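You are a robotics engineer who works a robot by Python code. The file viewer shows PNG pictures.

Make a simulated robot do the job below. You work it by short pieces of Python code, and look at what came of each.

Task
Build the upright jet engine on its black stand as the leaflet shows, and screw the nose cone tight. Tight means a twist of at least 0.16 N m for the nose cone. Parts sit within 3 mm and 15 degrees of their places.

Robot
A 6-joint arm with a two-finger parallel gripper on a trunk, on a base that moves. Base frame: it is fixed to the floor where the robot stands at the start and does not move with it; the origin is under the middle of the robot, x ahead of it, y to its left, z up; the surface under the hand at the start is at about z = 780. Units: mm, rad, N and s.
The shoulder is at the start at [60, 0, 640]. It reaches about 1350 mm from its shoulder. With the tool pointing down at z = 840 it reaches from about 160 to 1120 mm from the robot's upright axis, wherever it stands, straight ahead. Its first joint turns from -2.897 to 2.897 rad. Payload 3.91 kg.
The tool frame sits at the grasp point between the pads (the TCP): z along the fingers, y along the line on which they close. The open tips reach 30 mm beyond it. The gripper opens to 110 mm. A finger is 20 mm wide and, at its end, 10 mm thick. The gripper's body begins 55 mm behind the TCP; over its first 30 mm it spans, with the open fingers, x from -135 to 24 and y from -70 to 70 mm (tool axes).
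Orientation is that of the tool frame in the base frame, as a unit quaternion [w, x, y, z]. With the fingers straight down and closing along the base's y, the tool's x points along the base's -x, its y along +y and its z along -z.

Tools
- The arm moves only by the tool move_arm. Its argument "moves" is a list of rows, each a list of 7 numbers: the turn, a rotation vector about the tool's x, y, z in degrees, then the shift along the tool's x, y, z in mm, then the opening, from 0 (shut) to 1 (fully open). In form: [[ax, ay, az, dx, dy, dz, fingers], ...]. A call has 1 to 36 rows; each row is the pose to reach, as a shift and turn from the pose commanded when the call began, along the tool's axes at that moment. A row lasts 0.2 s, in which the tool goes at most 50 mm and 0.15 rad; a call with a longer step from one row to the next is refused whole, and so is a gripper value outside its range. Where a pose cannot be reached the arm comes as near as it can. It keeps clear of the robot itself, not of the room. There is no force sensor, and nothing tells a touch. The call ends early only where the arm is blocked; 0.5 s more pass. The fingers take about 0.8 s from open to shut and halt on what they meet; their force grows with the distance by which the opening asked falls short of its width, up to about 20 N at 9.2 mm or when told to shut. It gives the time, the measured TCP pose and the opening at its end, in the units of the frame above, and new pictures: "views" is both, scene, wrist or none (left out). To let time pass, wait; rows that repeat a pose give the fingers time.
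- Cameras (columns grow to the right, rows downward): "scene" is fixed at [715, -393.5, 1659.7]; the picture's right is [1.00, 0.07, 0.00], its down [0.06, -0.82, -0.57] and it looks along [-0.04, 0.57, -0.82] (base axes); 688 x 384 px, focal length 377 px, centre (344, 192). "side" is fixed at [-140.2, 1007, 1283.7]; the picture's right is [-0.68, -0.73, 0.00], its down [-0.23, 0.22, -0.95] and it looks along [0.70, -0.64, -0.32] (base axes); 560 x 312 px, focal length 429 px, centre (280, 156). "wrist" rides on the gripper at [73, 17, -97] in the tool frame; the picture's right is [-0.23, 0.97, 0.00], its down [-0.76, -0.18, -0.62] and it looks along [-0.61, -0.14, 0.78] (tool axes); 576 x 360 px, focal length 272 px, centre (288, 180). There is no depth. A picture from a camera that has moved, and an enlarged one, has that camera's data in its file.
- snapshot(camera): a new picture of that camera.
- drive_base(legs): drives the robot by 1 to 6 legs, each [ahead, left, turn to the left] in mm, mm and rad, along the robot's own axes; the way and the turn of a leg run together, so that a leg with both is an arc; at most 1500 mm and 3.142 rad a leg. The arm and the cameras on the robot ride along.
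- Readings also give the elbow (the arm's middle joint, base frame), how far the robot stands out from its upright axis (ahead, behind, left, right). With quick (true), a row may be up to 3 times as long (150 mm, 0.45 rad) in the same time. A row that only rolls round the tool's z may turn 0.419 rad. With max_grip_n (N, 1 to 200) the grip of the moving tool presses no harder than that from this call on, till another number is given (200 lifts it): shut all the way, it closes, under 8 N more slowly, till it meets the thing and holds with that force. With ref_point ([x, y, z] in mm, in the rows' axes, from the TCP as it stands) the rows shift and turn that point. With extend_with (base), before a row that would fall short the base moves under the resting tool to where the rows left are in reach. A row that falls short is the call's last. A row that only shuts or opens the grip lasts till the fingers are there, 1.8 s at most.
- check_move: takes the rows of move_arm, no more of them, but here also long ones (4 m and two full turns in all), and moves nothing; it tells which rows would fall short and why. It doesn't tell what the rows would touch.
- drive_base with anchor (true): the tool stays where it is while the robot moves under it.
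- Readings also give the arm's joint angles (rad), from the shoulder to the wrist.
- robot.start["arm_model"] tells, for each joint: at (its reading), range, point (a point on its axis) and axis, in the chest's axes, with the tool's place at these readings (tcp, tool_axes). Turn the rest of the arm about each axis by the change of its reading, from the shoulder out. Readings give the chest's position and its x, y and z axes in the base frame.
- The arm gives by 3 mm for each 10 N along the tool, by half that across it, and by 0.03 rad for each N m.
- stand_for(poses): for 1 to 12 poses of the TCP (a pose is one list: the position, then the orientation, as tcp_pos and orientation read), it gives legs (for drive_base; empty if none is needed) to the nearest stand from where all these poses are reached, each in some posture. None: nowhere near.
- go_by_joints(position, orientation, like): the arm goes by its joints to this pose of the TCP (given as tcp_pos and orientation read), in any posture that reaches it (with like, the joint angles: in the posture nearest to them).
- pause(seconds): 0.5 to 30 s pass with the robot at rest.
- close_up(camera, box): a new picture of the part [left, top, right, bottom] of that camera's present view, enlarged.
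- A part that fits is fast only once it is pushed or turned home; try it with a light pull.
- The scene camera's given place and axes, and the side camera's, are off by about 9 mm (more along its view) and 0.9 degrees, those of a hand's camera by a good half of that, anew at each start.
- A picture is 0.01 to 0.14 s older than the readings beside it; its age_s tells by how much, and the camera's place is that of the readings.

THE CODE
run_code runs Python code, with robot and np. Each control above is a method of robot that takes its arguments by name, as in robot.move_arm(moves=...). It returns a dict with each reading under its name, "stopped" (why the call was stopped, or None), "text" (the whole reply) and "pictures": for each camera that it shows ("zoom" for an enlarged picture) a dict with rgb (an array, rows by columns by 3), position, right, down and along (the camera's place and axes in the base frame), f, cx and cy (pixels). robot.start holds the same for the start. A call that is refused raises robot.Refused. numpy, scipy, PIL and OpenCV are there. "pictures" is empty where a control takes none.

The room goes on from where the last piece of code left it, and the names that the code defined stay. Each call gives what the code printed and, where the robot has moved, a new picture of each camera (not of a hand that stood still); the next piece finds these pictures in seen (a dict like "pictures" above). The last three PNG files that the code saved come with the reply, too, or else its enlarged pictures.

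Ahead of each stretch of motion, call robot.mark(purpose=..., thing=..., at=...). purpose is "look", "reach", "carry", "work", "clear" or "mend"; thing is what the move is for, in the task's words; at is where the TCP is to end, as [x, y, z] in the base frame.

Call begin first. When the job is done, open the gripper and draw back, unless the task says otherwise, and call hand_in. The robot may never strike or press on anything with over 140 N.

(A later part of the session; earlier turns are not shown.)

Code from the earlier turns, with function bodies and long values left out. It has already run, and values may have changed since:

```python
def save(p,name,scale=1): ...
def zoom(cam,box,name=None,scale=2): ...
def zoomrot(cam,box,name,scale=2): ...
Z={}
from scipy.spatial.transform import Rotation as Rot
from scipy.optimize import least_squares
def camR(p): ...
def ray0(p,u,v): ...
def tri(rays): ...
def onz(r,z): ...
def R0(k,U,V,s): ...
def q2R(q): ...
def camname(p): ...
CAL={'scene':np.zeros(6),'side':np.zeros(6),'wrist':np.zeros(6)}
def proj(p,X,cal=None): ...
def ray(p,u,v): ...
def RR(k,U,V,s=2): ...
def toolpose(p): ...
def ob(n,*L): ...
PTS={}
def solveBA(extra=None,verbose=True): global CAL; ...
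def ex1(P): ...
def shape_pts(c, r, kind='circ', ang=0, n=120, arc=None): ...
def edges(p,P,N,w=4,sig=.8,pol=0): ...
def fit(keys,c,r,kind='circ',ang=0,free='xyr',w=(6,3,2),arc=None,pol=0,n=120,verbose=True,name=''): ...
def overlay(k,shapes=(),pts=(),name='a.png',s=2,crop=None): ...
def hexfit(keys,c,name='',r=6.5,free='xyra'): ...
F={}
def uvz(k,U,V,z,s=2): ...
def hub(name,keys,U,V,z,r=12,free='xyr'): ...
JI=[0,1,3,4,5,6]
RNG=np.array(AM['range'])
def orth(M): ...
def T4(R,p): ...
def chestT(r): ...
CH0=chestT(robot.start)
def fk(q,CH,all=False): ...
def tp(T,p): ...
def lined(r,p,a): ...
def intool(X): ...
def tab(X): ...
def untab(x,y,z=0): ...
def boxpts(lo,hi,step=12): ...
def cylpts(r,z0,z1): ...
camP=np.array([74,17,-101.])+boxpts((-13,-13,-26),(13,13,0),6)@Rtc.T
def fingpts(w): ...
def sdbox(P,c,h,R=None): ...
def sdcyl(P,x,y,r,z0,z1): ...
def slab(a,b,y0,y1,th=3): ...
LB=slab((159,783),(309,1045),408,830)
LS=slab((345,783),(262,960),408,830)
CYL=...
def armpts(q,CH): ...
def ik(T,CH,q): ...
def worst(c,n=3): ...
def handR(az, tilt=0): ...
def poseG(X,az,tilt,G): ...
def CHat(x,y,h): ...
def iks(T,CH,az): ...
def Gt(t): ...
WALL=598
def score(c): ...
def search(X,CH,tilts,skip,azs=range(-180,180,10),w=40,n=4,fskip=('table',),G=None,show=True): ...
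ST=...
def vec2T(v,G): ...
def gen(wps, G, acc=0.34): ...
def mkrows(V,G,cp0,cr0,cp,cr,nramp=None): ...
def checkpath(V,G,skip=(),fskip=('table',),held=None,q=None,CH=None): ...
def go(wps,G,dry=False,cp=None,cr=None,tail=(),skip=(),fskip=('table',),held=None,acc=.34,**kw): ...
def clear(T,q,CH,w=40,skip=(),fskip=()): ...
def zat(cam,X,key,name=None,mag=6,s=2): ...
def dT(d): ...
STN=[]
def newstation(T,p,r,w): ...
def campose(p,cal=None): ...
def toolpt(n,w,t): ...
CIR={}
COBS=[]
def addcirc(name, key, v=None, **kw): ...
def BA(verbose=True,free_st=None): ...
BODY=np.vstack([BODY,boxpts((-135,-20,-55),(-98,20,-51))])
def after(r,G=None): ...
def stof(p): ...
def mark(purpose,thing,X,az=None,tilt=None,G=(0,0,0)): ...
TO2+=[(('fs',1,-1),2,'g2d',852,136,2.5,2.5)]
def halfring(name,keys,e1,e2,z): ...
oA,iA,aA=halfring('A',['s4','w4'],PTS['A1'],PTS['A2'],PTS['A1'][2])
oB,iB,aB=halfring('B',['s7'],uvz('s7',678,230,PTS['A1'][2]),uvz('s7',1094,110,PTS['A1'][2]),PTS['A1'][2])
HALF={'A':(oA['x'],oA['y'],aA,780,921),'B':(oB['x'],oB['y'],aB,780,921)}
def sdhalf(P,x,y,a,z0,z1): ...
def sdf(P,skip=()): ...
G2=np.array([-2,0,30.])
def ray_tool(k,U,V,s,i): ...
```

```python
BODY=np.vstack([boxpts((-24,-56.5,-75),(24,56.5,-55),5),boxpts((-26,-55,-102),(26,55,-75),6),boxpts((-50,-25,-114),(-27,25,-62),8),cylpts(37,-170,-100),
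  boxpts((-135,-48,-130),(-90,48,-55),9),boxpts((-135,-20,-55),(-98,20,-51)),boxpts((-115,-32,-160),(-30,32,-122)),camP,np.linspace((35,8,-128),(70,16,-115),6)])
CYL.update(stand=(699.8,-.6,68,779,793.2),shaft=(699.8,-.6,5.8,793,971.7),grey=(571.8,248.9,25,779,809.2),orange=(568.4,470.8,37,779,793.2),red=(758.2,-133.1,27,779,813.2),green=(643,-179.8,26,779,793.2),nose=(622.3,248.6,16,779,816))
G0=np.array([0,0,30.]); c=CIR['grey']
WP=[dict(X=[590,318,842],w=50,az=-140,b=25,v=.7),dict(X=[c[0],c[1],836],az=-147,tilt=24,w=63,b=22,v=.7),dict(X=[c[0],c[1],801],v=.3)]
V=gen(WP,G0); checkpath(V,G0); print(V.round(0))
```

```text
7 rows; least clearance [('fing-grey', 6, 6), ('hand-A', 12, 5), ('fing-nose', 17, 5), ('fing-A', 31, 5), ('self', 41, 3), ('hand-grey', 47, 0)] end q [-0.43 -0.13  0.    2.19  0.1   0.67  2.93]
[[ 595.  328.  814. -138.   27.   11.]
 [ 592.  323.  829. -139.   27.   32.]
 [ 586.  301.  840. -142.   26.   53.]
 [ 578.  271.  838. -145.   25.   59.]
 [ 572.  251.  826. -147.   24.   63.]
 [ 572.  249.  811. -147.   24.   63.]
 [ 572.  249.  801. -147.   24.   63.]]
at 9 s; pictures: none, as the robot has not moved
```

```python
import inspect
def gen(wps,G,acc=.3):
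    G=np.asarray(G,float); cur=np.r_[tp(ST['des'],G),ST['az'],ST['tilt'],ST['w']]; V=[cur]; sp=[]; bl=[]
    for w in wps:
        v=V[-1].copy()
        if 'X' in w: v[:3]=w['X']
        if 'dX' in w: v[:3]+=w['dX']
        for i,k in ((3,'az'),(4,'tilt'),(5,'w')):
            if k in w: v[i]=w[k]
        V.append(v); sp.append(w.get('v',.9)); bl.append(w.get('b',40))
    def dist(a,b):
        A,B=vec2T(a,G),vec2T(b,G); return max(np.linalg.norm(A[:3,3]-B[:3,3])/50,np.linalg.norm(a[:3]-b[:3])/50,np.radians(np.hypot(a[3]-b[3],a[4]-b[4]))/.15,abs(a[5]-b[5])/28,1e-6)
    D=[V[0]];S=[sp[0]]; last=V[0]
    for i in range(1,len(V)):
        if i<len(V)-1 and bl[i-1]>0:
            fa=min(.5 if i>1 else .9,bl[i-1]/50/dist(V[i],V[i-1])); fb=min(.5 if i<len(V)-2 else .9,bl[i-1]/50/dist(V[i],V[i+1]))
            a=V[i]+(V[i-1]-V[i])*fa; b=V[i]+(V[i+1]-V[i])*fb
            for t in np.linspace(0,1,41)[1:]: D.append(last+(a-last)*t); S.append(sp[i-1])
            for t in np.linspace(0,1,21)[1:]: D.append((1-t)**2*a+2*t*(1-t)*V[i]+t*t*b); S.append(sp[i-1]*(1-t)+sp[i]*t)
            last=b
        else:
            for t in np.linspace(0,1,41)[1:]: D.append(last+(V[i]-last)*t); S.append(sp[i-1])
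            last=V[i]
    D=np.array(D); ds=np.array([dist(D[i],D[i+1]) for i in range(len(D)-1)]); v=np.array(S,float); v[0]=min(v[0],.1); v[-1]=min(v[-1],.03)
    for i in range(len(ds)): v[i+1]=min(v[i+1],np.sqrt(v[i]**2+2*acc*ds[i]))
    for i in range(len(ds))[::-1]: v[i]=min(v[i],np.sqrt(v[i+1]**2+2*acc*.7*ds[i]))
    t=np.r_[0,np.cumsum(ds*2/(v[:-1]+v[1:]))]; n=max(1,int(np.ceil(t[-1]-1e-6))); tt=np.linspace(0,t[-1],n+1)[1:]
    return np.stack([np.interp(tt,t,D[:,j]) for j in range(6)],1)
mark('mend','grey tail cone',[c[0],c[1],801],az=-147,tilt=24,G=G0)
r=go(WP,G0,cp=[-.8,-.4,-.85])
zat('wrist',CIR['grey'][:3],'g3w',mag=3); overlay('g3w',[F['grey']|dict(x=c[0],y=c[1],z=c[2])],name='a.png')
zat('side',CIR['grey'][:3]+[0,0,25],'g3d','b.png',mag=5,s=2.5)
```

```text
station 3 t 11.4 stopped None tcp [561.4, 241.6, 828.1] grip 62.3 q [-0.43 -0.13  0.    2.19  0.1   0.67  2.93]
   cam - des [-0.07 -0.99 -0.2 ] [ 0.    0.02 -0.16]   rd - des [-0.12 -0.61 -0.31] [-0.03  0.15 -0.08]
at 11 s; pictures: scene, wrist, side, a.png, b.png
```

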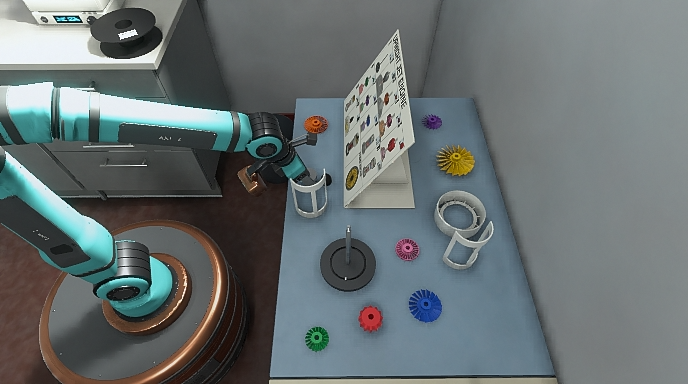

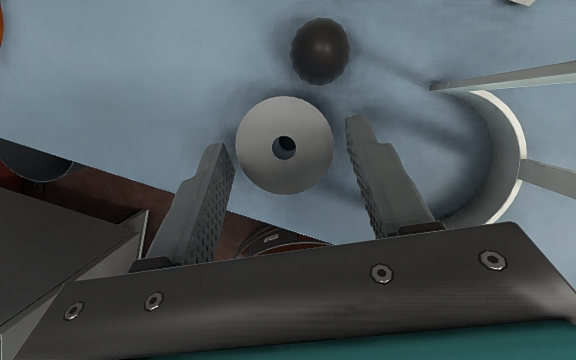

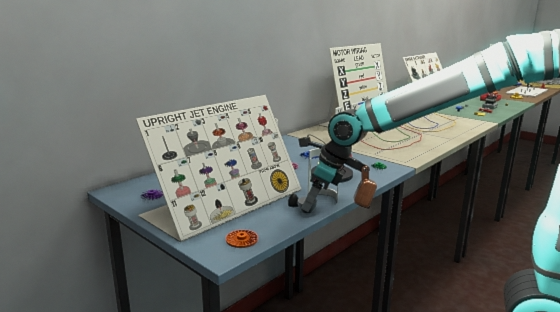

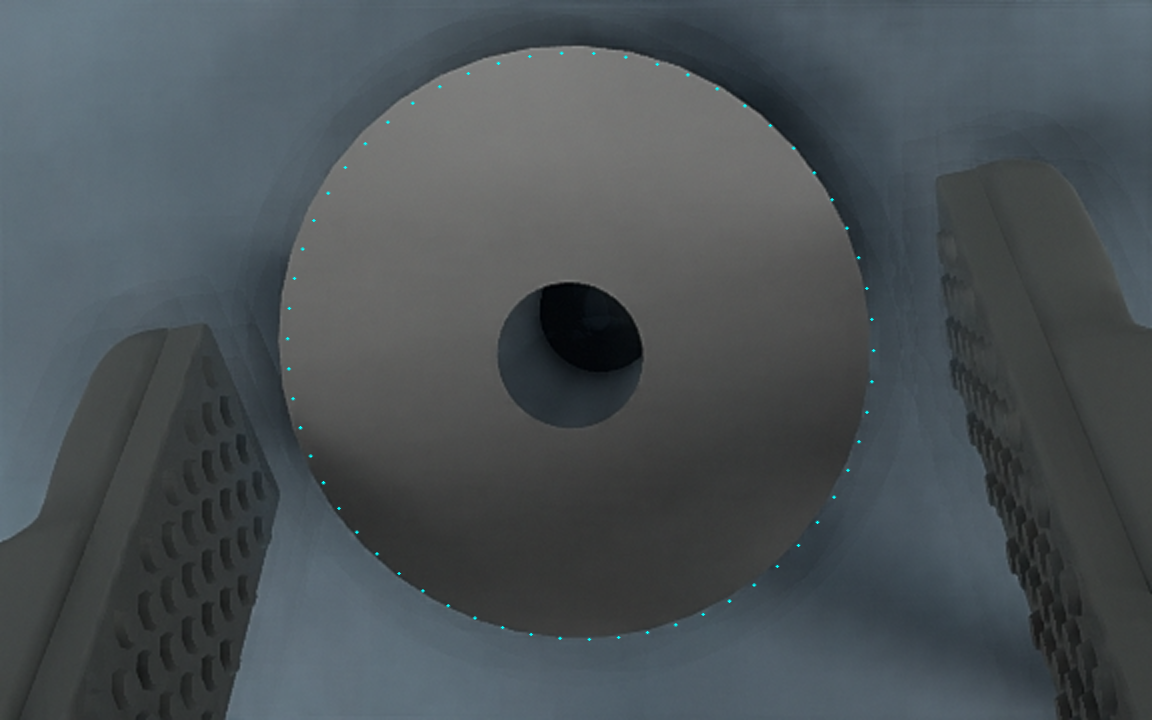

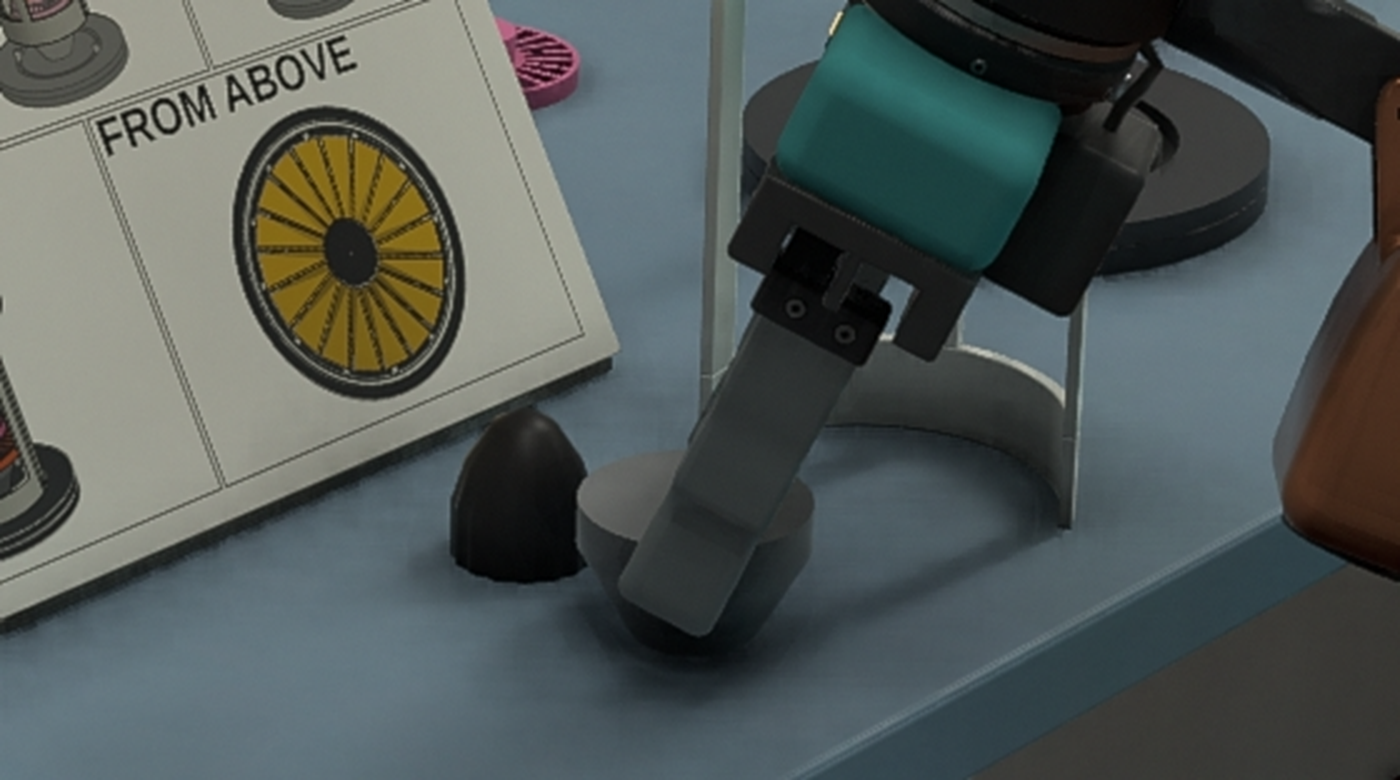

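```python
addcirc('grey','g3w',w=(8,4,2))
TO2+=[(('fs',1,-1),3,'g3d',795,308,2.5,1.5),(('fs',-1,-1),3,'g3d',844,334,2.5,1.5)]
zat('wrist',PTS['A2f'],'g3A',mag=3); zat('wrist',[622.3,248.6,800],'g3n',mag=4)
r=go([],G0,tail=[0],max_grip_n=7.5)
zat('wrist',CIR['grey'][:3],'g4w',mag=3); v=fit(['g4w'],c[:3],25,free='xyz',w=(10,4,2),name='grey'); overlay('g4w',[v],name='a.png')
save(Z['g3A'],'b.png',2)
```

```text
grey g3w 48 shift [0.12 0.62 0.  ] dr 0.07
station 4 t 13.6 stopped None tcp [561.6, 241.6, 828.6] grip 48.8 q [-0.43 -0.13  0.    2.19  0.1   0.67  2.93]
   cam - des [ 0.12 -0.97  0.2 ] [ 0.02  0.03 -0.15]   rd - des [ 0.08 -0.61  0.19] [ 0.03 -0.06 -0.1 ]
grey circ {'x': 571.85, 'y': 248.9, 'z': 809.39, 'r': 25.0, 'a': 0.0} inl 108 / 118 med 0.12
at 14 s; pictures: scene, wrist, side, a.png, b.png
```

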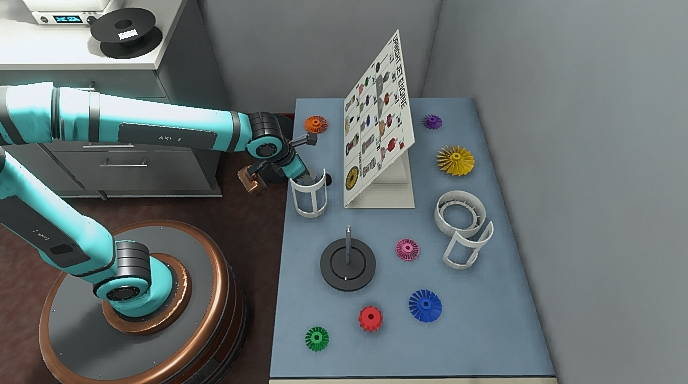

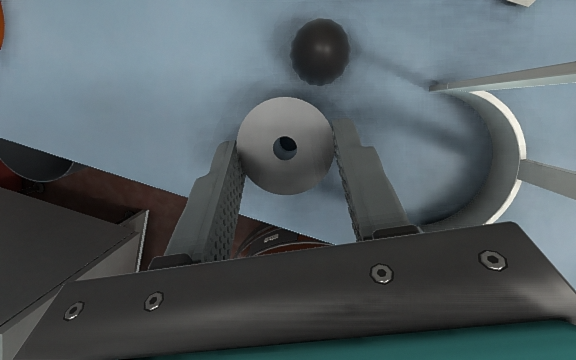

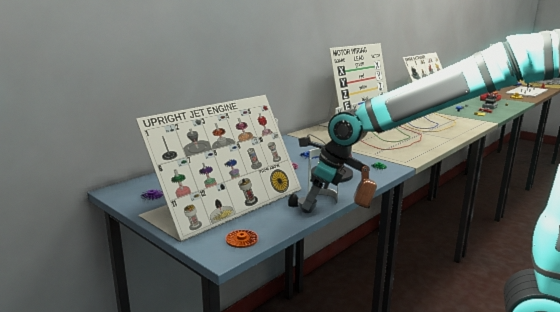

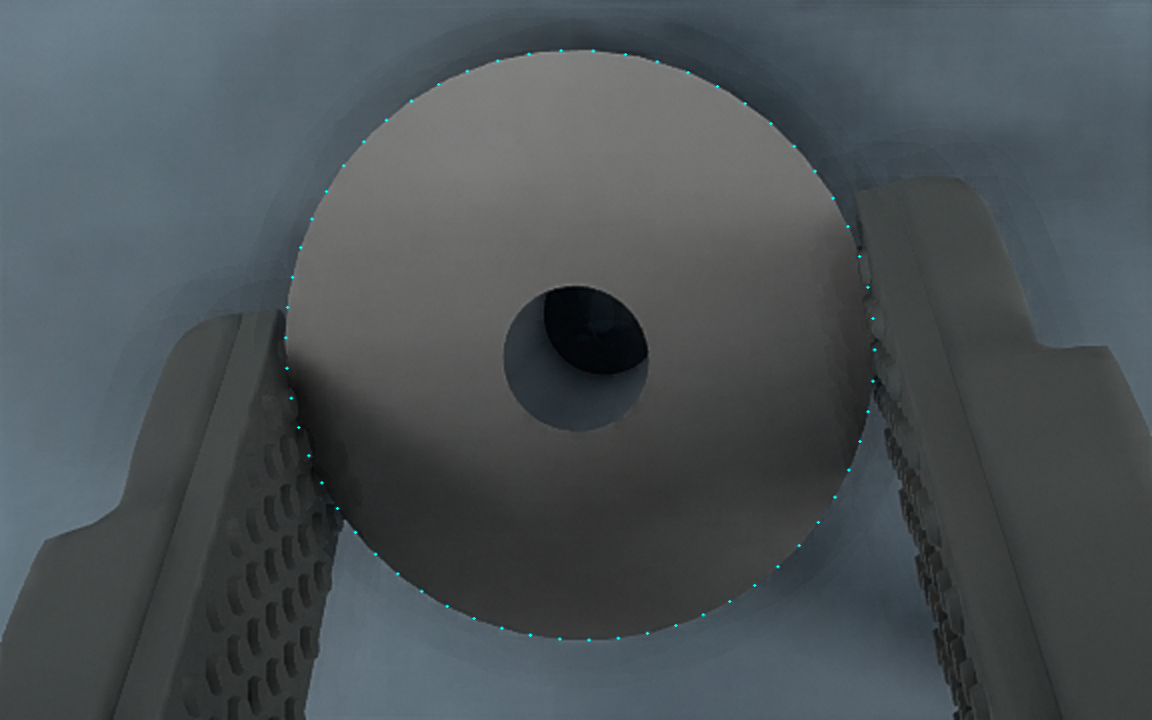

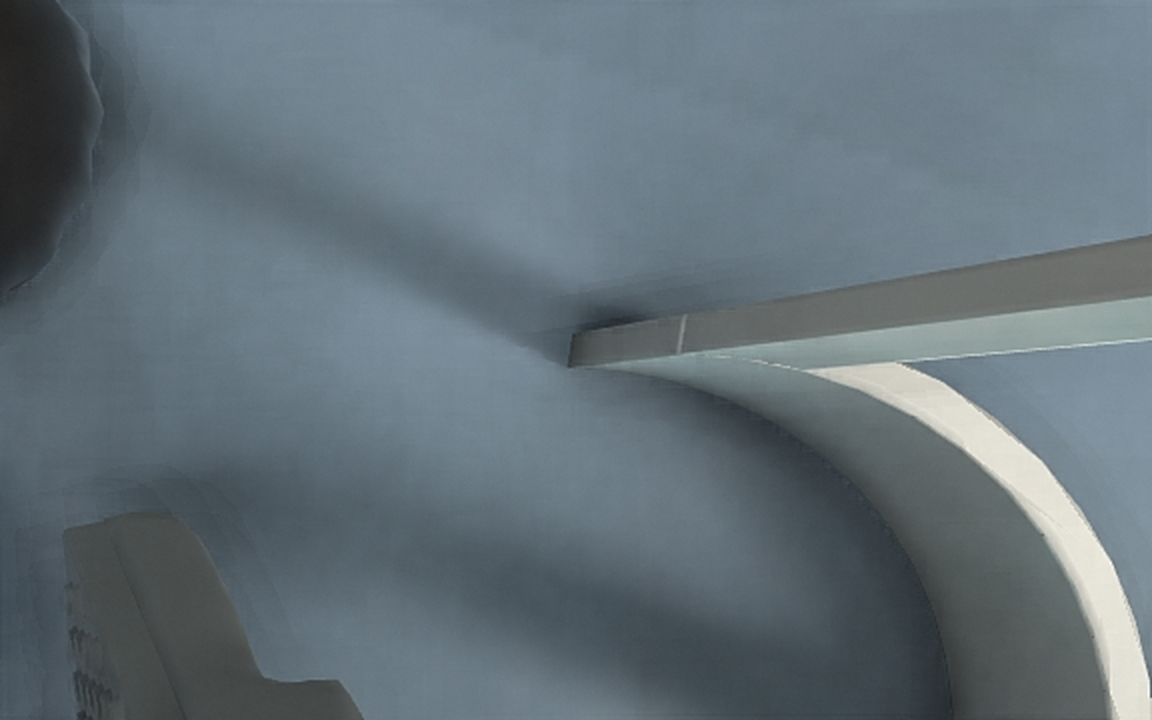

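```python
ob('A2f',('g3A',570,350,2,3))
def heldpts(r,z0,z1): return np.vstack([cylpts(r,z0,z0),cylpts(r,z1,z1),cylpts(r/2,z0,z0),[[0,0,z0]]])
def checkpath(V,G,skip=(),fskip=('table',),held=None,q=None,CH=None,hw=None):
    q=ST['q'] if q is None else q; CH=ST['CH'] if CH is None else CH; out={}; bad=False
    for i,v in enumerate(V):
        T=vec2T(v,G); q0=q; q,ok=ik(T,CH,q)
        if not ok or not all(RNG[j,0]<q[j]<RNG[j,1] for j in JI): print('IK problem row',i,q); bad=True
        c=clear(T,q,CH,max(v[5],hw or 0),skip,fskip)
        if held is not None:
            for k,d in sdf(v[:3]+held,tuple(skip)+tuple(fskip)).items(): c['held-'+k]=d.min()
        for k,d in c.items():
            if k not in out or d<out[k][0]: out[k]=(d,i)
    L=sorted(out.items(),key=lambda t:t[1][0])
    print(len(V),'rows; least clearance',[(k,round(float(d)),i) for k,(d,i) in L[:6]],'end q',q)
    return -99 if bad else L[0][1][0]
CYL.pop('grey'); SH=CIR['tip'][:2].copy(); TIP=CIR['tip'][2]
WP=[dict(X=[c[0],c[1],985],b=55,v=.7),dict(X=[SH[0],SH[1],1022],az=-140,b=14,v=.8),dict(X=[SH[0],SH[1],TIP+22+6],v=.25)]
V=gen(WP,G0); m=checkpath(V,G0,held=heldpts(25,-22,8),hw=50); print(V.round(0))
if m>4:
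    mark('carry','grey tail cone',[*SH,TIP+28],az=-140,G=G0); r=go(WP,G0,max_grip_n=12)
    zat('wrist',[*SH,TIP+36],'g5w','a.png',mag=3); zat('side',[*SH,TIP+15],'g5d','b.png',s=2.5); zat('scene',[*SH,TIP+10],'g5s','c.png')
```

```text
15 rows; least clearance [('held-shaft', 6, 14), ('held-nose', 10, 0), ('hand-A', 12, 0), ('fing-nose', 17, 0), ('self', 24, 12), ('fing-shaft', 32, 14)] end q [ 0.11 -0.04  0.    1.73  0.32  1.17  2.25]
[[ 572.  249.  813. -147.   24.    0.]
 [ 572.  249.  841. -147.   24.    0.]
 [ 572.  249.  876. -147.   24.    0.]
 [ 572.  249.  911. -147.   24.    0.]
 [ 572.  248.  946. -147.   24.    0.]
 [ 580.  233.  978. -147.   24.    0.]
 [ 596.  201.  992. -146.   24.    0.]
 [ 614.  166.  997. -145.   24.    0.]
 [ 632.  131. 1002. -144.   24.    0.]
 [ 650.   96. 1008. -143.   24.    0.]
 [ 668.   61. 1013. -142.   24.    0.]
 [ 685.   29. 1018. -141.   24.    0.]
 [ 697.    5. 1020. -140.   24.    0.]
 [ 700.   -1. 1006. -140.   24.    0.]
 [ 700.   -1. 1000. -140.   24.    0.]]
station 5 t 17.7 stopped None tcp [690.3, -9.6, 1027.0] grip 48.4 q [ 0.11 -0.05  0.    1.74  0.33  1.17  2.24]
   cam - des [-0.51 -0.7   1.03] [-0.01 -0.22  0.05]   rd - des [-0.09 -1.07 -0.04] [-0.17 -0.26 -0.01]
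at 18 s; pictures: scene, wrist, side, a.png, b.png, c.png
```

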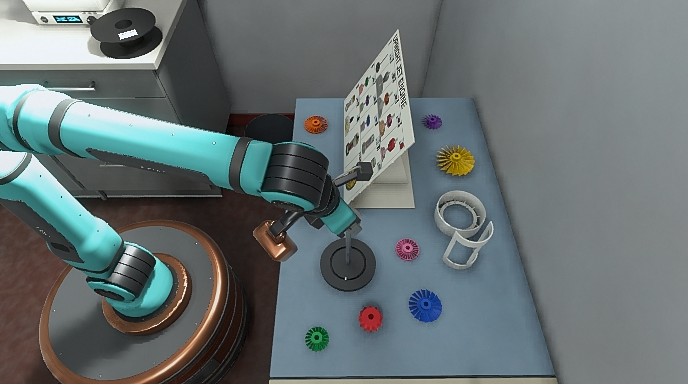

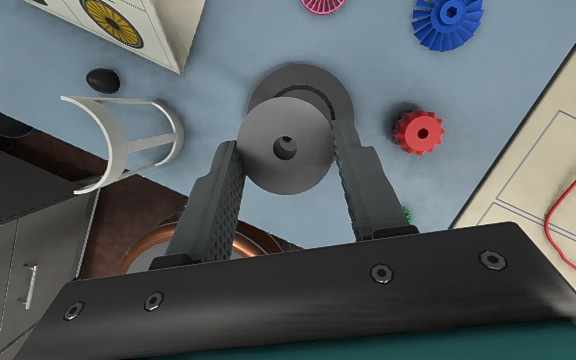

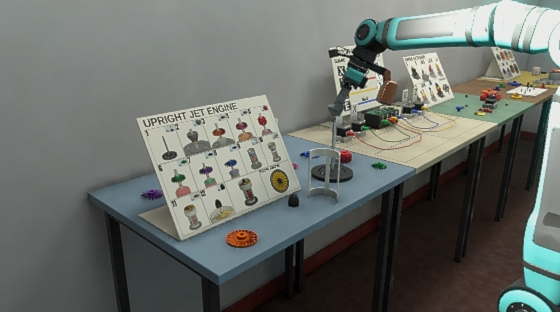

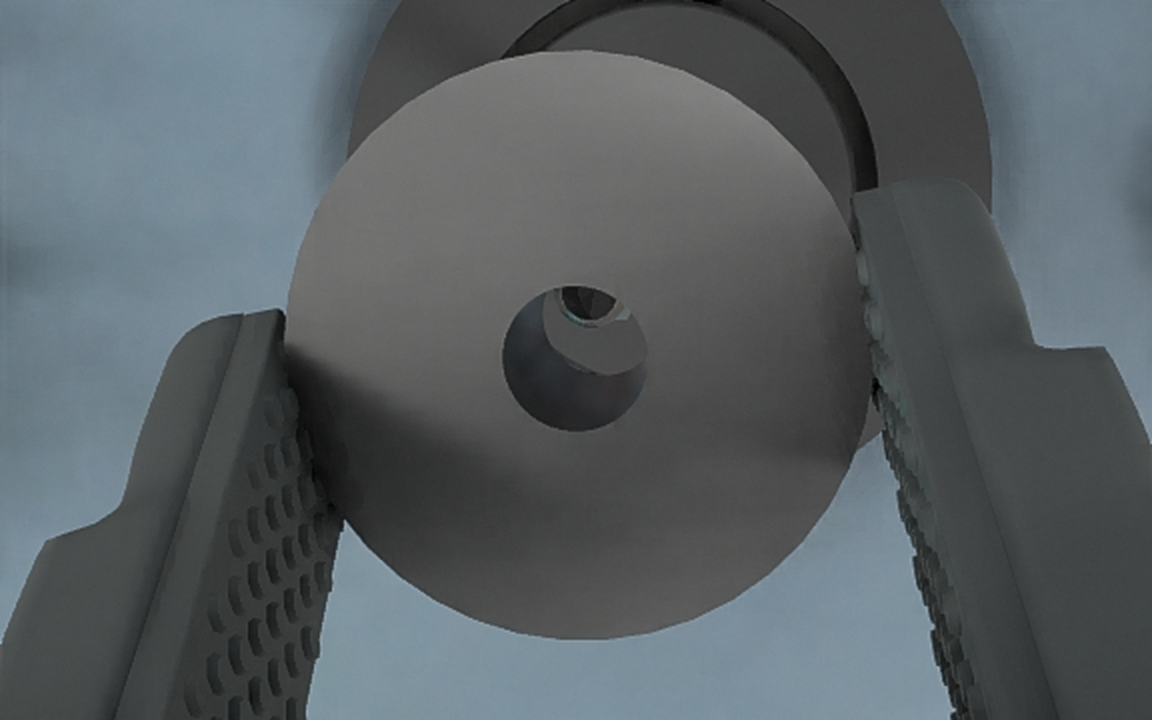

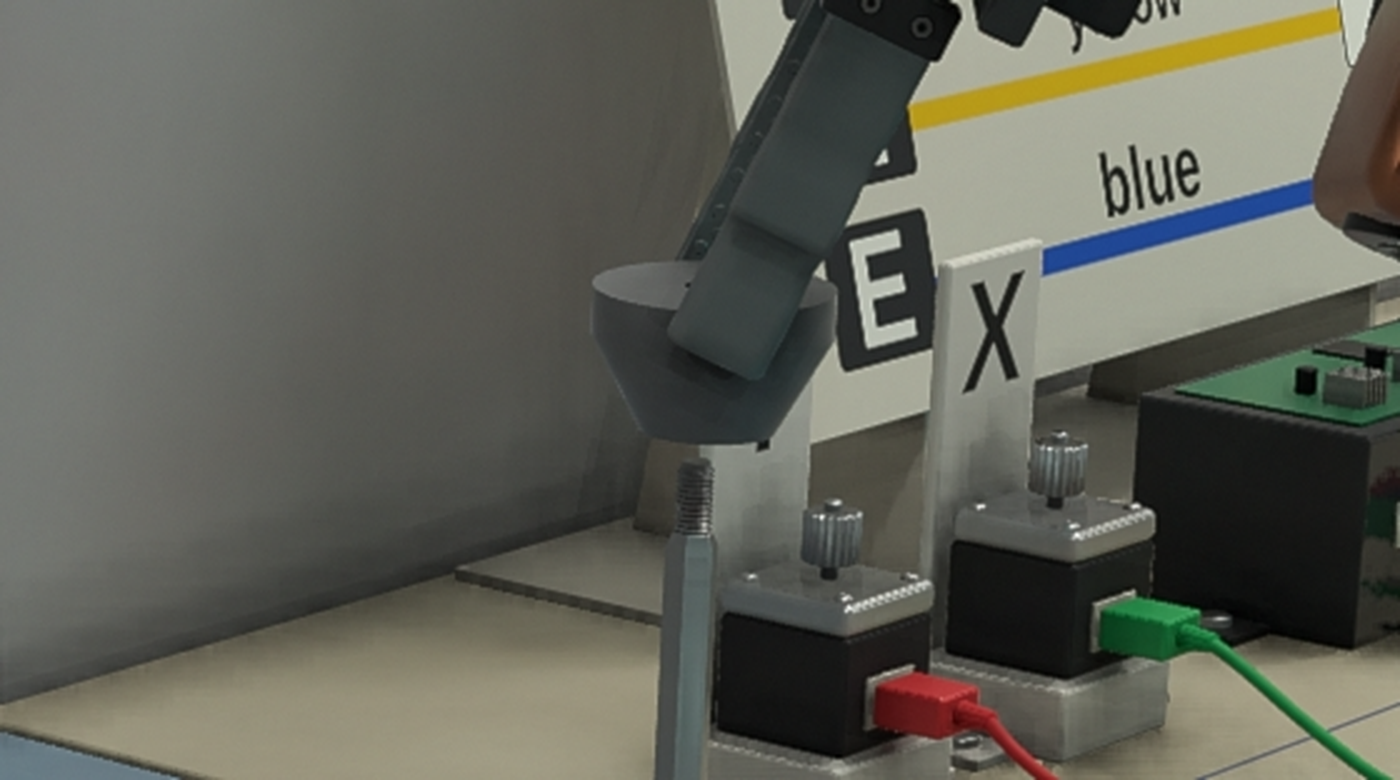

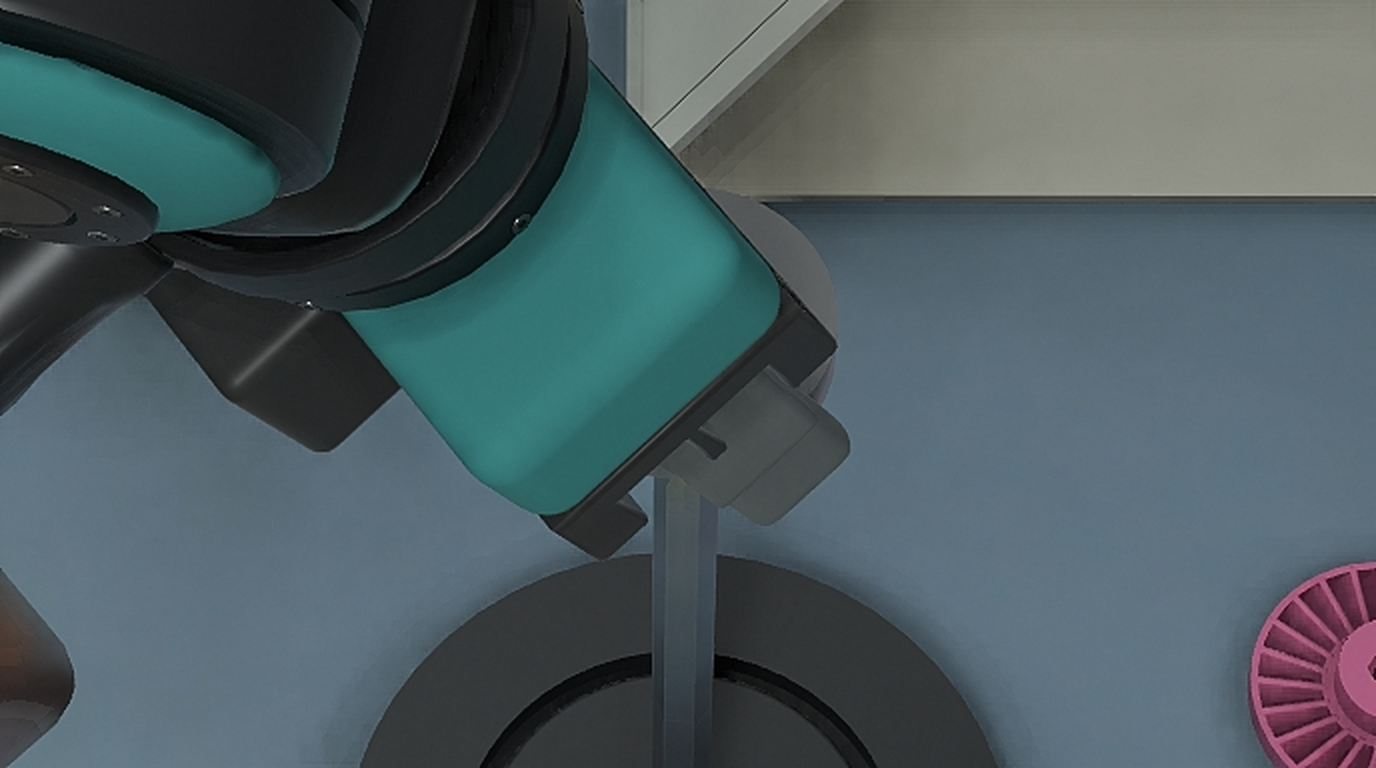

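```python
ZH=CIR['green'][2]
def hub(name,key,U,V,z,r=12):
    F[name]=fit([key],uvz(key,U,V,z),r,free='xyr',name=name,w=(4,3,2)); F[name+'h']=hexfit([key],F[name]['c'],name,r=5.2)
u=proj(Z['s13'],uvz('s7',98,428,ZH))*2
hub('pink','s13',u[0],u[1],ZH); hub('blue','s8',677,384,ZH)
addcirc('pink','s13',F['pink']); addcirc('blue','s8',F['blue'])
def wz(X,tag,mag=3):
    k='%s_%d'%(tag,ST['i']); zat('wrist',X,k,mag=mag); Z[k]['st']=ST['i']; return k
def locate(items,i=None,w=(10,5,2.5),hold_rot=.004,verbose=True):
    # items: (key, centre, r, arc or None, weight)
    i=ST['i'] if i is None else i; Tp=STN[i]['T'].copy(); x=np.zeros(6)
    for ww in w:
        STN[i]['T']=Tp@dT(x); E=[]
        for k,c,r,arc,wt in items:
            P,N=shape_pts(c,r,'circ',0,72,arc); e,nn,ok=edges(Z[k],P,N,ww); E.append((k,P[ok],e[ok],nn[ok],wt))
        def res(x):
            cal={**CAL,('st',i):Tp@dT(x)}
            return np.concatenate([wt*np.sum((proj(Z[k],P,cal)-e)*nn,1) for k,P,e,nn,wt in E]+[x[:3]/10,x[3:]/hold_rot*.3])
        s=least_squares(res,x,x_scale=[1,1,1,.003,.003,.003],loss='cauchy',f_scale=ww/6); x=s.x
    STN[i]['T']=Tp@dT(x); T=STN[i]['T']
    if verbose:
        print('located',i,'true-des',T[:3,3]-ST['des'][:3,3],np.degrees(Rot.from_matrix(T[:3,:3]@ST['des'][:3,:3].T).as_rotvec()),'true-cmd',T[:3,3]-STN[i]['cmd'][:3,3])
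        print('  inliers',[(k,int((abs(np.sum((proj(Z[k],P)-e)*nn,1))<.6).sum())) for k,P,e,nn,wt in E])
    return T
kr=wz(CIR['red'][:3],'red'); kb=wz(CIR['blue'][:3],'blue'); ks=wz(CIR['stand'][:3]+[10,10,0],'stand'); kA=wz([595,150,880],'A',2.5); kt=wz([*SH,TIP],'tip',6)
Acen=np.array([oA['x'],oA['y'],oA['z']])
IT=[(kr,CIR['red'][:3],CIR['red'][3],None,1),(kb,CIR['blue'][:3],CIR['blue'][3],None,1),(ks,CIR['stand'][:3],CIR['stand'][3],(-50,100),1),(ks,CIR['gro'][:3],CIR['gro'][3],(-20,70),1)]
locate(IT)
v=fit(['g5w'],[*SH,TIP+36],25,free='xyz',w=(25,10,4,2),name='grey top'); h=fit(['g5w'],v['c'],6.13,free='xyr',name='hole')
overlay(kt,[dict(x=SH[0],y=SH[1],z=TIP,r=3),dict(x=SH[0],y=SH[1],z=TIP-1,r=4),h,{**h,'z':h['z']-30}],name='a.png')
overlay('g5d',[v,{**v,'z':v['z']-30,'r':13},dict(x=SH[0],y=SH[1],z=TIP,r=3)],name='b.png',s=2.5)
overlay(kA,[oA,iA],pts=[PTS[k] for k in ('A1','A2','A1f','A2f')],name='c.png')
print('cone - shaft',v['c'][:2]-SH)
```

```text
pink circ {'x': 846.21, 'y': 50.06, 'z': 793.13, 'r': 12.04, 'a': 0.0} inl 120 / 120 med 0.12
pink hex 120 {'x': 846.2, 'y': 50.06, 'z': 793.13, 'r': 5.26, 'a': 29.31}
blue circ {'x': 883.65, 'y': -89.96, 'z': 793.13, 'r': 12.02, 'a': 0.0} inl 120 / 120 med 0.12
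blue hex 120 {'x': 883.67, 'y': -89.94, 'z': 793.13, 'r': 5.27, 'a': 2.78}
pink s13 48 shift [-0.01  0.01  0.  ] dr 0.01
blue s8 48 shift [0.01 0.01 0.  ] dr 0.0
located 5 true-des [-1.08 -2.91 -0.02] [ 0.05 -0.32 -0.01] true-cmd [-0.28 -2.51  0.83]
  inliers [('red_5', 62), ('blue_5', 61), ('stand_5', 66), ('stand_5', 72)]
grey top circ {'x': 698.87, 'y': -3.48, 'z': 1007.93, 'r': 25.0, 'a': 0.0} inl 110 / 117 med 0.13
hole circ {'x': 698.84, 'y': -3.51, 'z': 1007.93, 'r': 6.18, 'a': 0.0} inl 115 / 120 med 0.0
cone - shaft [-0.86 -2.8 ]
at 18 s; pictures: a.png, b.png, c.png
```

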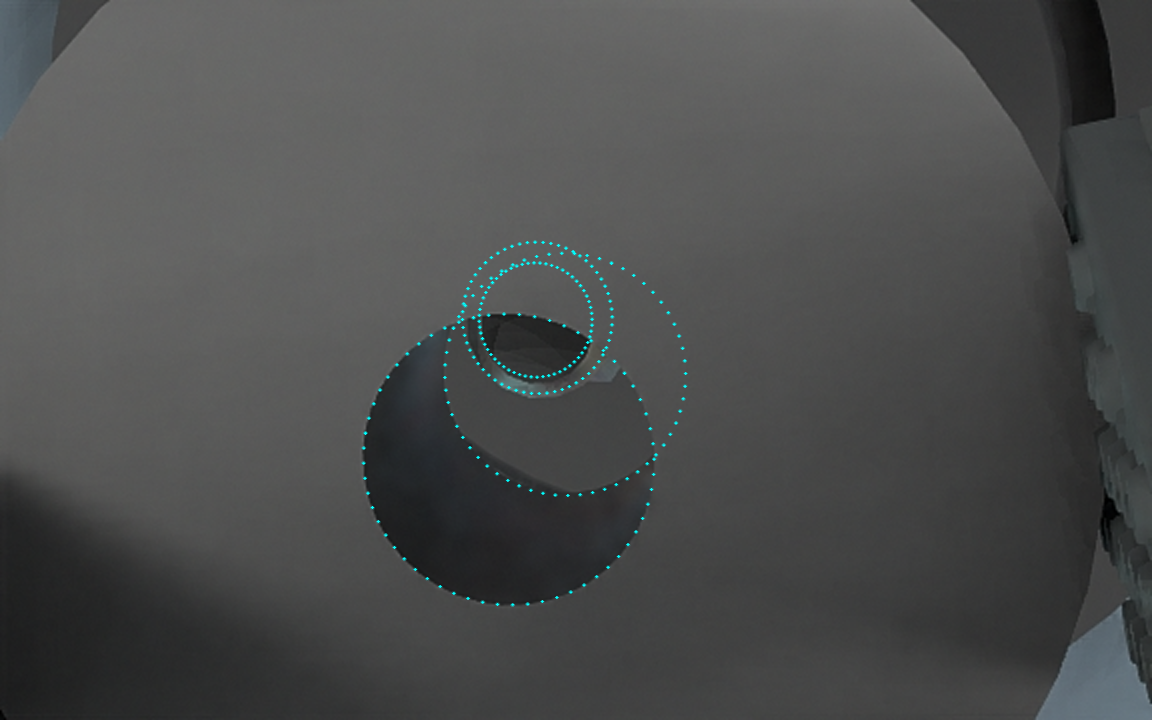

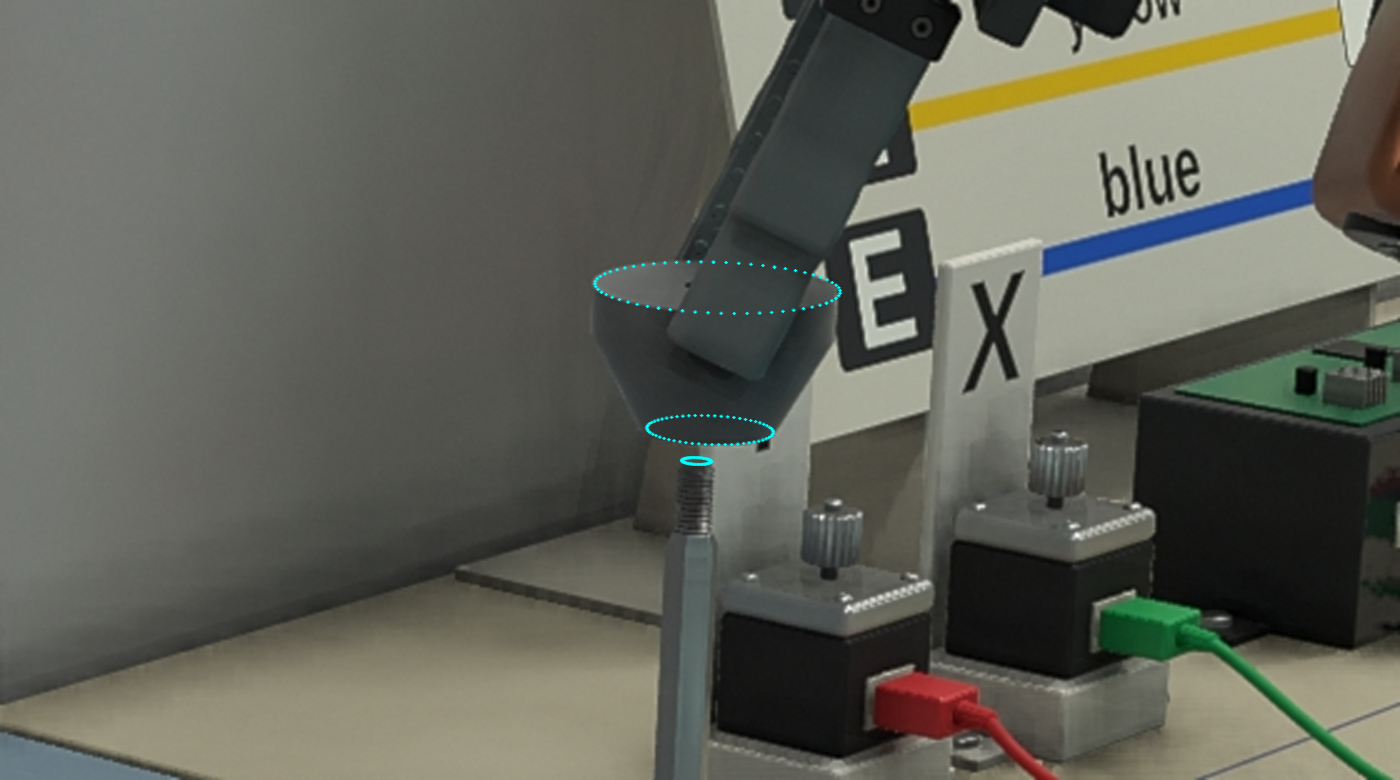

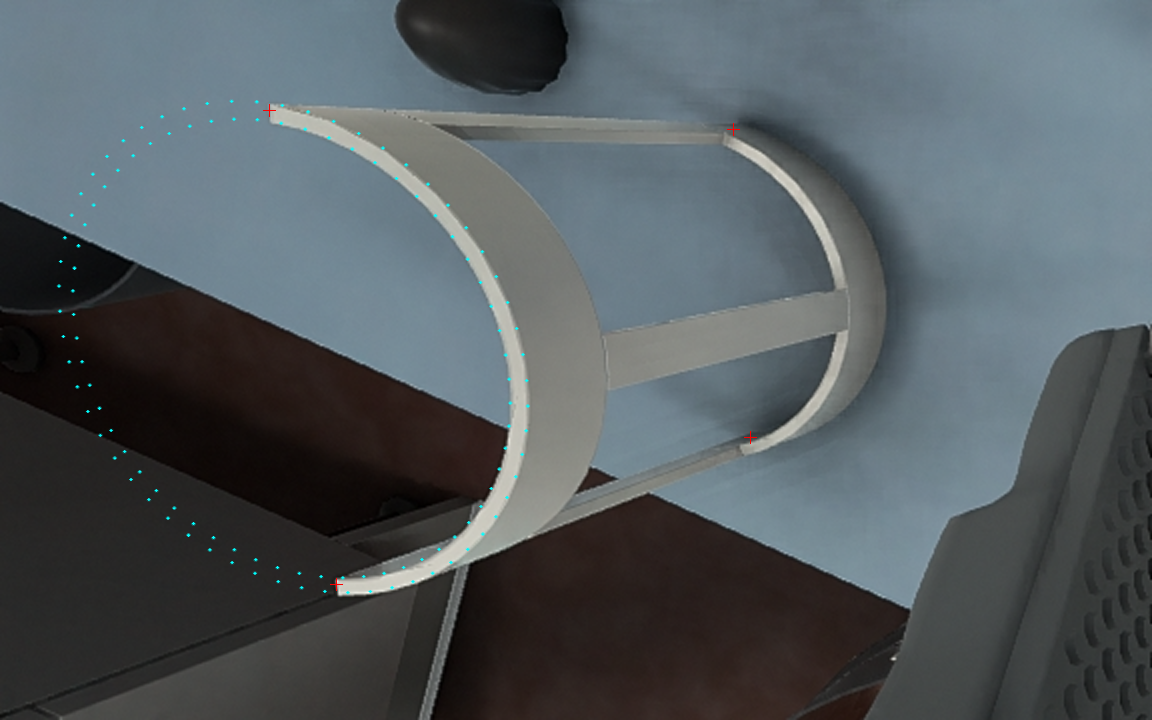

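```python
ob('A2',(kA,271,113,2,2)); ob('A1',(kA,337,587,2,2))
addcirc('red',kr,w=(4,2)); addcirc('blue',kb,w=(4,2)); addcirc('stand',ks,arc=(-50,100),w=(4,2),free='xy'); addcirc('tip',kt,arc=(180,290),w=(4,2),free='xy')
addcirc('held5','g5w',v,w=(4,2)); addcirc('held5','g5d',arc=(-50,80),w=(4,2),free='xy'); addcirc('held5','g5s',arc=(5,80),w=(6,3,2),free='xy')
TO2+=[(('fs',-1,-1),5,'g5d',921,27,2.5,1.5),(('fs',1,-1),5,'g5d',871,3,2.5,3)]
BA(); print('cone - shaft',CIR['held5'][:3]-CIR['tip'][:3])
```

```text
red red_5 44 shift [-0.05 -0.05  0.  ] dr 0.02
blue blue_5 42 shift [0.02 0.05 0.  ] dr 0.01
stand stand_5 45 shift [-0.02 -0.04  0.  ] dr 0.0
tip tip_5 46 shift [-0.28 -0.24  0.  ] dr 0.0
held5 g5w 41 shift [-0.01 -0.    0.  ] dr 0.01
held5 g5d 45 shift [ 1.1  -0.45  0.  ] dr 0.0
held5 g5s 44 shift [0.26 0.49 0.  ] dr 0.0
scene [ 2.75  1.44 17.82] [ 0.17 -0.04 -0.01]
side [-1.54 -3.14  1.9 ] [-0.19  0.13 -0.42]
wrist [-0.08 -2.98 -0.53] [-0.16  0.42 -0.41]
{'px': 23.4, 'pa': 46.15, 'pb': 25.34, 'pz': -64.48, 'fx': 5.57, 'fy': 16.7, 'fz': -48.83, 'cx': 9.73, 'cy': 1.05, 'cz': 29.97}
{'blue': array([883.76, -89.54, 793.16,  12.02]), 'green': array([ 643.23, -179.54,  793.27,   12.03]), 'grey': array([571.8 , 248.91, 809.28,  25.07]), 'grey0': array([593.15, 327.59, 809.3 ,  25.04]), 'gro': array([699.91,  -0.43, 793.32,  44.73]), 'held5': array([ 699.39,   -2.93, 1008.24,   24.91]), 'orange': array([568.29, 470.85, 793.27,  12.05]), 'pink': array([846.24,  50.35, 793.28,  12.05]), 'purple2': array([936.79, 508.95, 793.26,  12.01]), 'red': array([ 758.4 , -132.76,  813.28,   20.06]), 'stand': array([699.92,  -0.42, 793.25,  68.03]), 'tip': array([699.88,  -0.44, 971.73,   2.94])}
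off {0: (array([ 0.62, -0.15,  0.79]), array([-0.  , -0.02, -0.03]))}
0 ('cmd', array([0.92, 0.7 , 0.06]), array([ 0.08, -0.04,  0.07])) ('cam', array([-0.21,  0.35, -0.45]), array([ 0.03, -0.01,  0.06])) ('rd', array([0.92, 0.7 , 0.06]), array([ 0.08, -0.04,  0.07]))
1 ('cmd', array([1.25, 0.74, 1.12]), array([ 0.  , -0.01, -0.05])) ('cam', array([ 0.75, -0.7 ,  0.85]), array([-0.02,  0.01, -0.07])) ('rd', array([-1.1 ,  0.81,  0.17]), array([0.06, 0.02, 0.02]))
2 ('cmd', array([0.43, 0.29, 0.88]), array([0.01, 0.04, 0.04])) ('cam', array([-0.21, -0.83, -0.19]), array([-0.1 ,  0.05, -0.06])) ('rd', array([-0.77, -0.27, -0.07]), array([ 0.  , -0.08,  0.08]))
3 ('cmd', array([ 0.66, -0.13,  0.7 ]), array([-0.01,  0.08, -0.13])) ('cam', array([-0.07,  0.46,  0.05]), array([-0.02,  0.06,  0.04])) ('rd', array([-0.01,  0.08,  0.15]), array([ 0.02, -0.07, -0.04]))
4 ('cmd', array([ 0.74, -0.23,  0.9 ]), array([ 0.02, -0.02, -0.1 ])) ('cam', array([-0.18,  0.34, -0.15]), array([-0.  , -0.04,  0.05])) ('rd', array([-0.13, -0.02, -0.14]), array([-0.01,  0.05, -0.  ]))
5 ('cmd', array([ 0.12, -1.94,  0.5 ]), array([-0.02, -0.26, -0.01])) ('cam', array([-0.17, -1.64, -1.38]), array([-0.02, -0.04, -0.07])) ('rd', array([-0.59, -1.27, -0.31]), array([ 0.14, -0.  , -0.01]))
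bad pts [] bad tool [((('fs', -1, -1), 5, 'g5d'), array([ -1.08, -11.4 ])), ((('fs', 1, -1), 5, 'g5d'), array([-0.61, -5.82]))]
circ rms px []
[-0.9   3.51 -0.11 -0.27  0.26  0.    0.24 -0.32  0.33  0.05  0.27  0.   -0.22 -0.14 -0.01 -0.16]
cone - shaft [-0.49 -2.49 36.51]
at 18 s; pictures: none, as the robot has not moved
```

```python
STN[5]['w']=48.4; STN[4]['w']=48.8
def newstation(T,p,r,w):
    R,o=toolpose(p); STN.append(dict(cmd=T.copy(),cam=T4(R,o),rd=T4(q2R(r['orientation']),r['tcp_pos']),T=T.copy(),w=max(w,r['grip_width']) if w<r['grip_width']-2 else w,pos=np.array(p['position']),epoch=ST.get('epoch',0))); return len(STN)-1
SH=CIR['tip'][:2].copy(); TIP=CIR['tip'][2]; ZS=CIR['stand'][2]
held0=tp(np.linalg.inv(STN[5]['T']),CIR['held5'][:3]); print('cone top in tool',held0)
def go(wps,G,cp=None,cr=None,tail=(),acc=.3,nramp=None,**kw):
    V=gen(wps,G,acc) if len(wps) else np.zeros((0,6))
    base=V[-1] if len(V) else np.r_[tp(ST['des'],G),ST['az'],ST['tilt'],ST['w']]
    for w in tail: V=np.vstack([V,np.r_[base[:5],w]])
    cp=ST['cp'] if cp is None else np.array(cp,float); cr=ST['cr'] if cr is None else np.array(cr,float)
    while len(V):
        W,V=V[:36],V[36:]
        rows,Ts=mkrows(W,G,ST['cp'],ST['cr'],cp,cr,nramp); r=robot.move_arm(moves=rows,views='wrist',**kw)
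        ST.update(T=Ts[-1],az=W[-1,3],tilt=W[-1,4],w=W[-1,5],des=vec2T(W[-1],G),cp=cp,cr=cr)
        if r['stopped']: print(r['text']); break
    after(r,G); return r
def errG(G,i=None):
    # true place of the tool point G minus where it was meant to be
    return tp(STN[ST['i'] if i is None else i]['T'],G)-tp(ST['des'],G)
X0=tp(ST['des'],G0); d=CIR['tip'][:3]-CIR['held5'][:3]; d[2]=0
mark('carry','grey tail cone',[*SH,830],G=G0)
r=go([dict(dX=d+[0,0,-2],v=.05,b=1),dict(dX=[0,0,-40],v=.13)],G0)
k=wz([*SH,TIP-5],'c'); v=fit([k],tp(ST['des'],held0),25,free='xyz',w=(25,10,4,2),name='grey top'); print('cone top in tool',tp(np.linalg.inv(ST['des']),v['c'])); save(Z[k],'a.png',2)
zat('side',[*SH,TIP-15],'g6d','b.png',s=2.5)
```

```text
cone top in tool [ 3.86  0.08 21.95]
station 6 t 19.8 stopped None tcp [690.7, -7.3, 986.0] grip 48.4 q [ 0.1  -0.04  0.    1.81  0.33  1.09  2.23]
   cam - des [-0.9   0.63  0.22] [-0.26 -0.28 -0.03]   rd - des [-0.18 -1.27  0.96] [-0.17 -0.26 -0.01]
grey top circ {'x': 700.39, 'y': 1.9, 'z': 966.09, 'r': 25.0, 'a': 0.0} inl 107 / 113 med 0.12
cone top in tool [ 3.6   0.04 22.35]
at 20 s; pictures: scene, wrist, side, a.png, b.png
```

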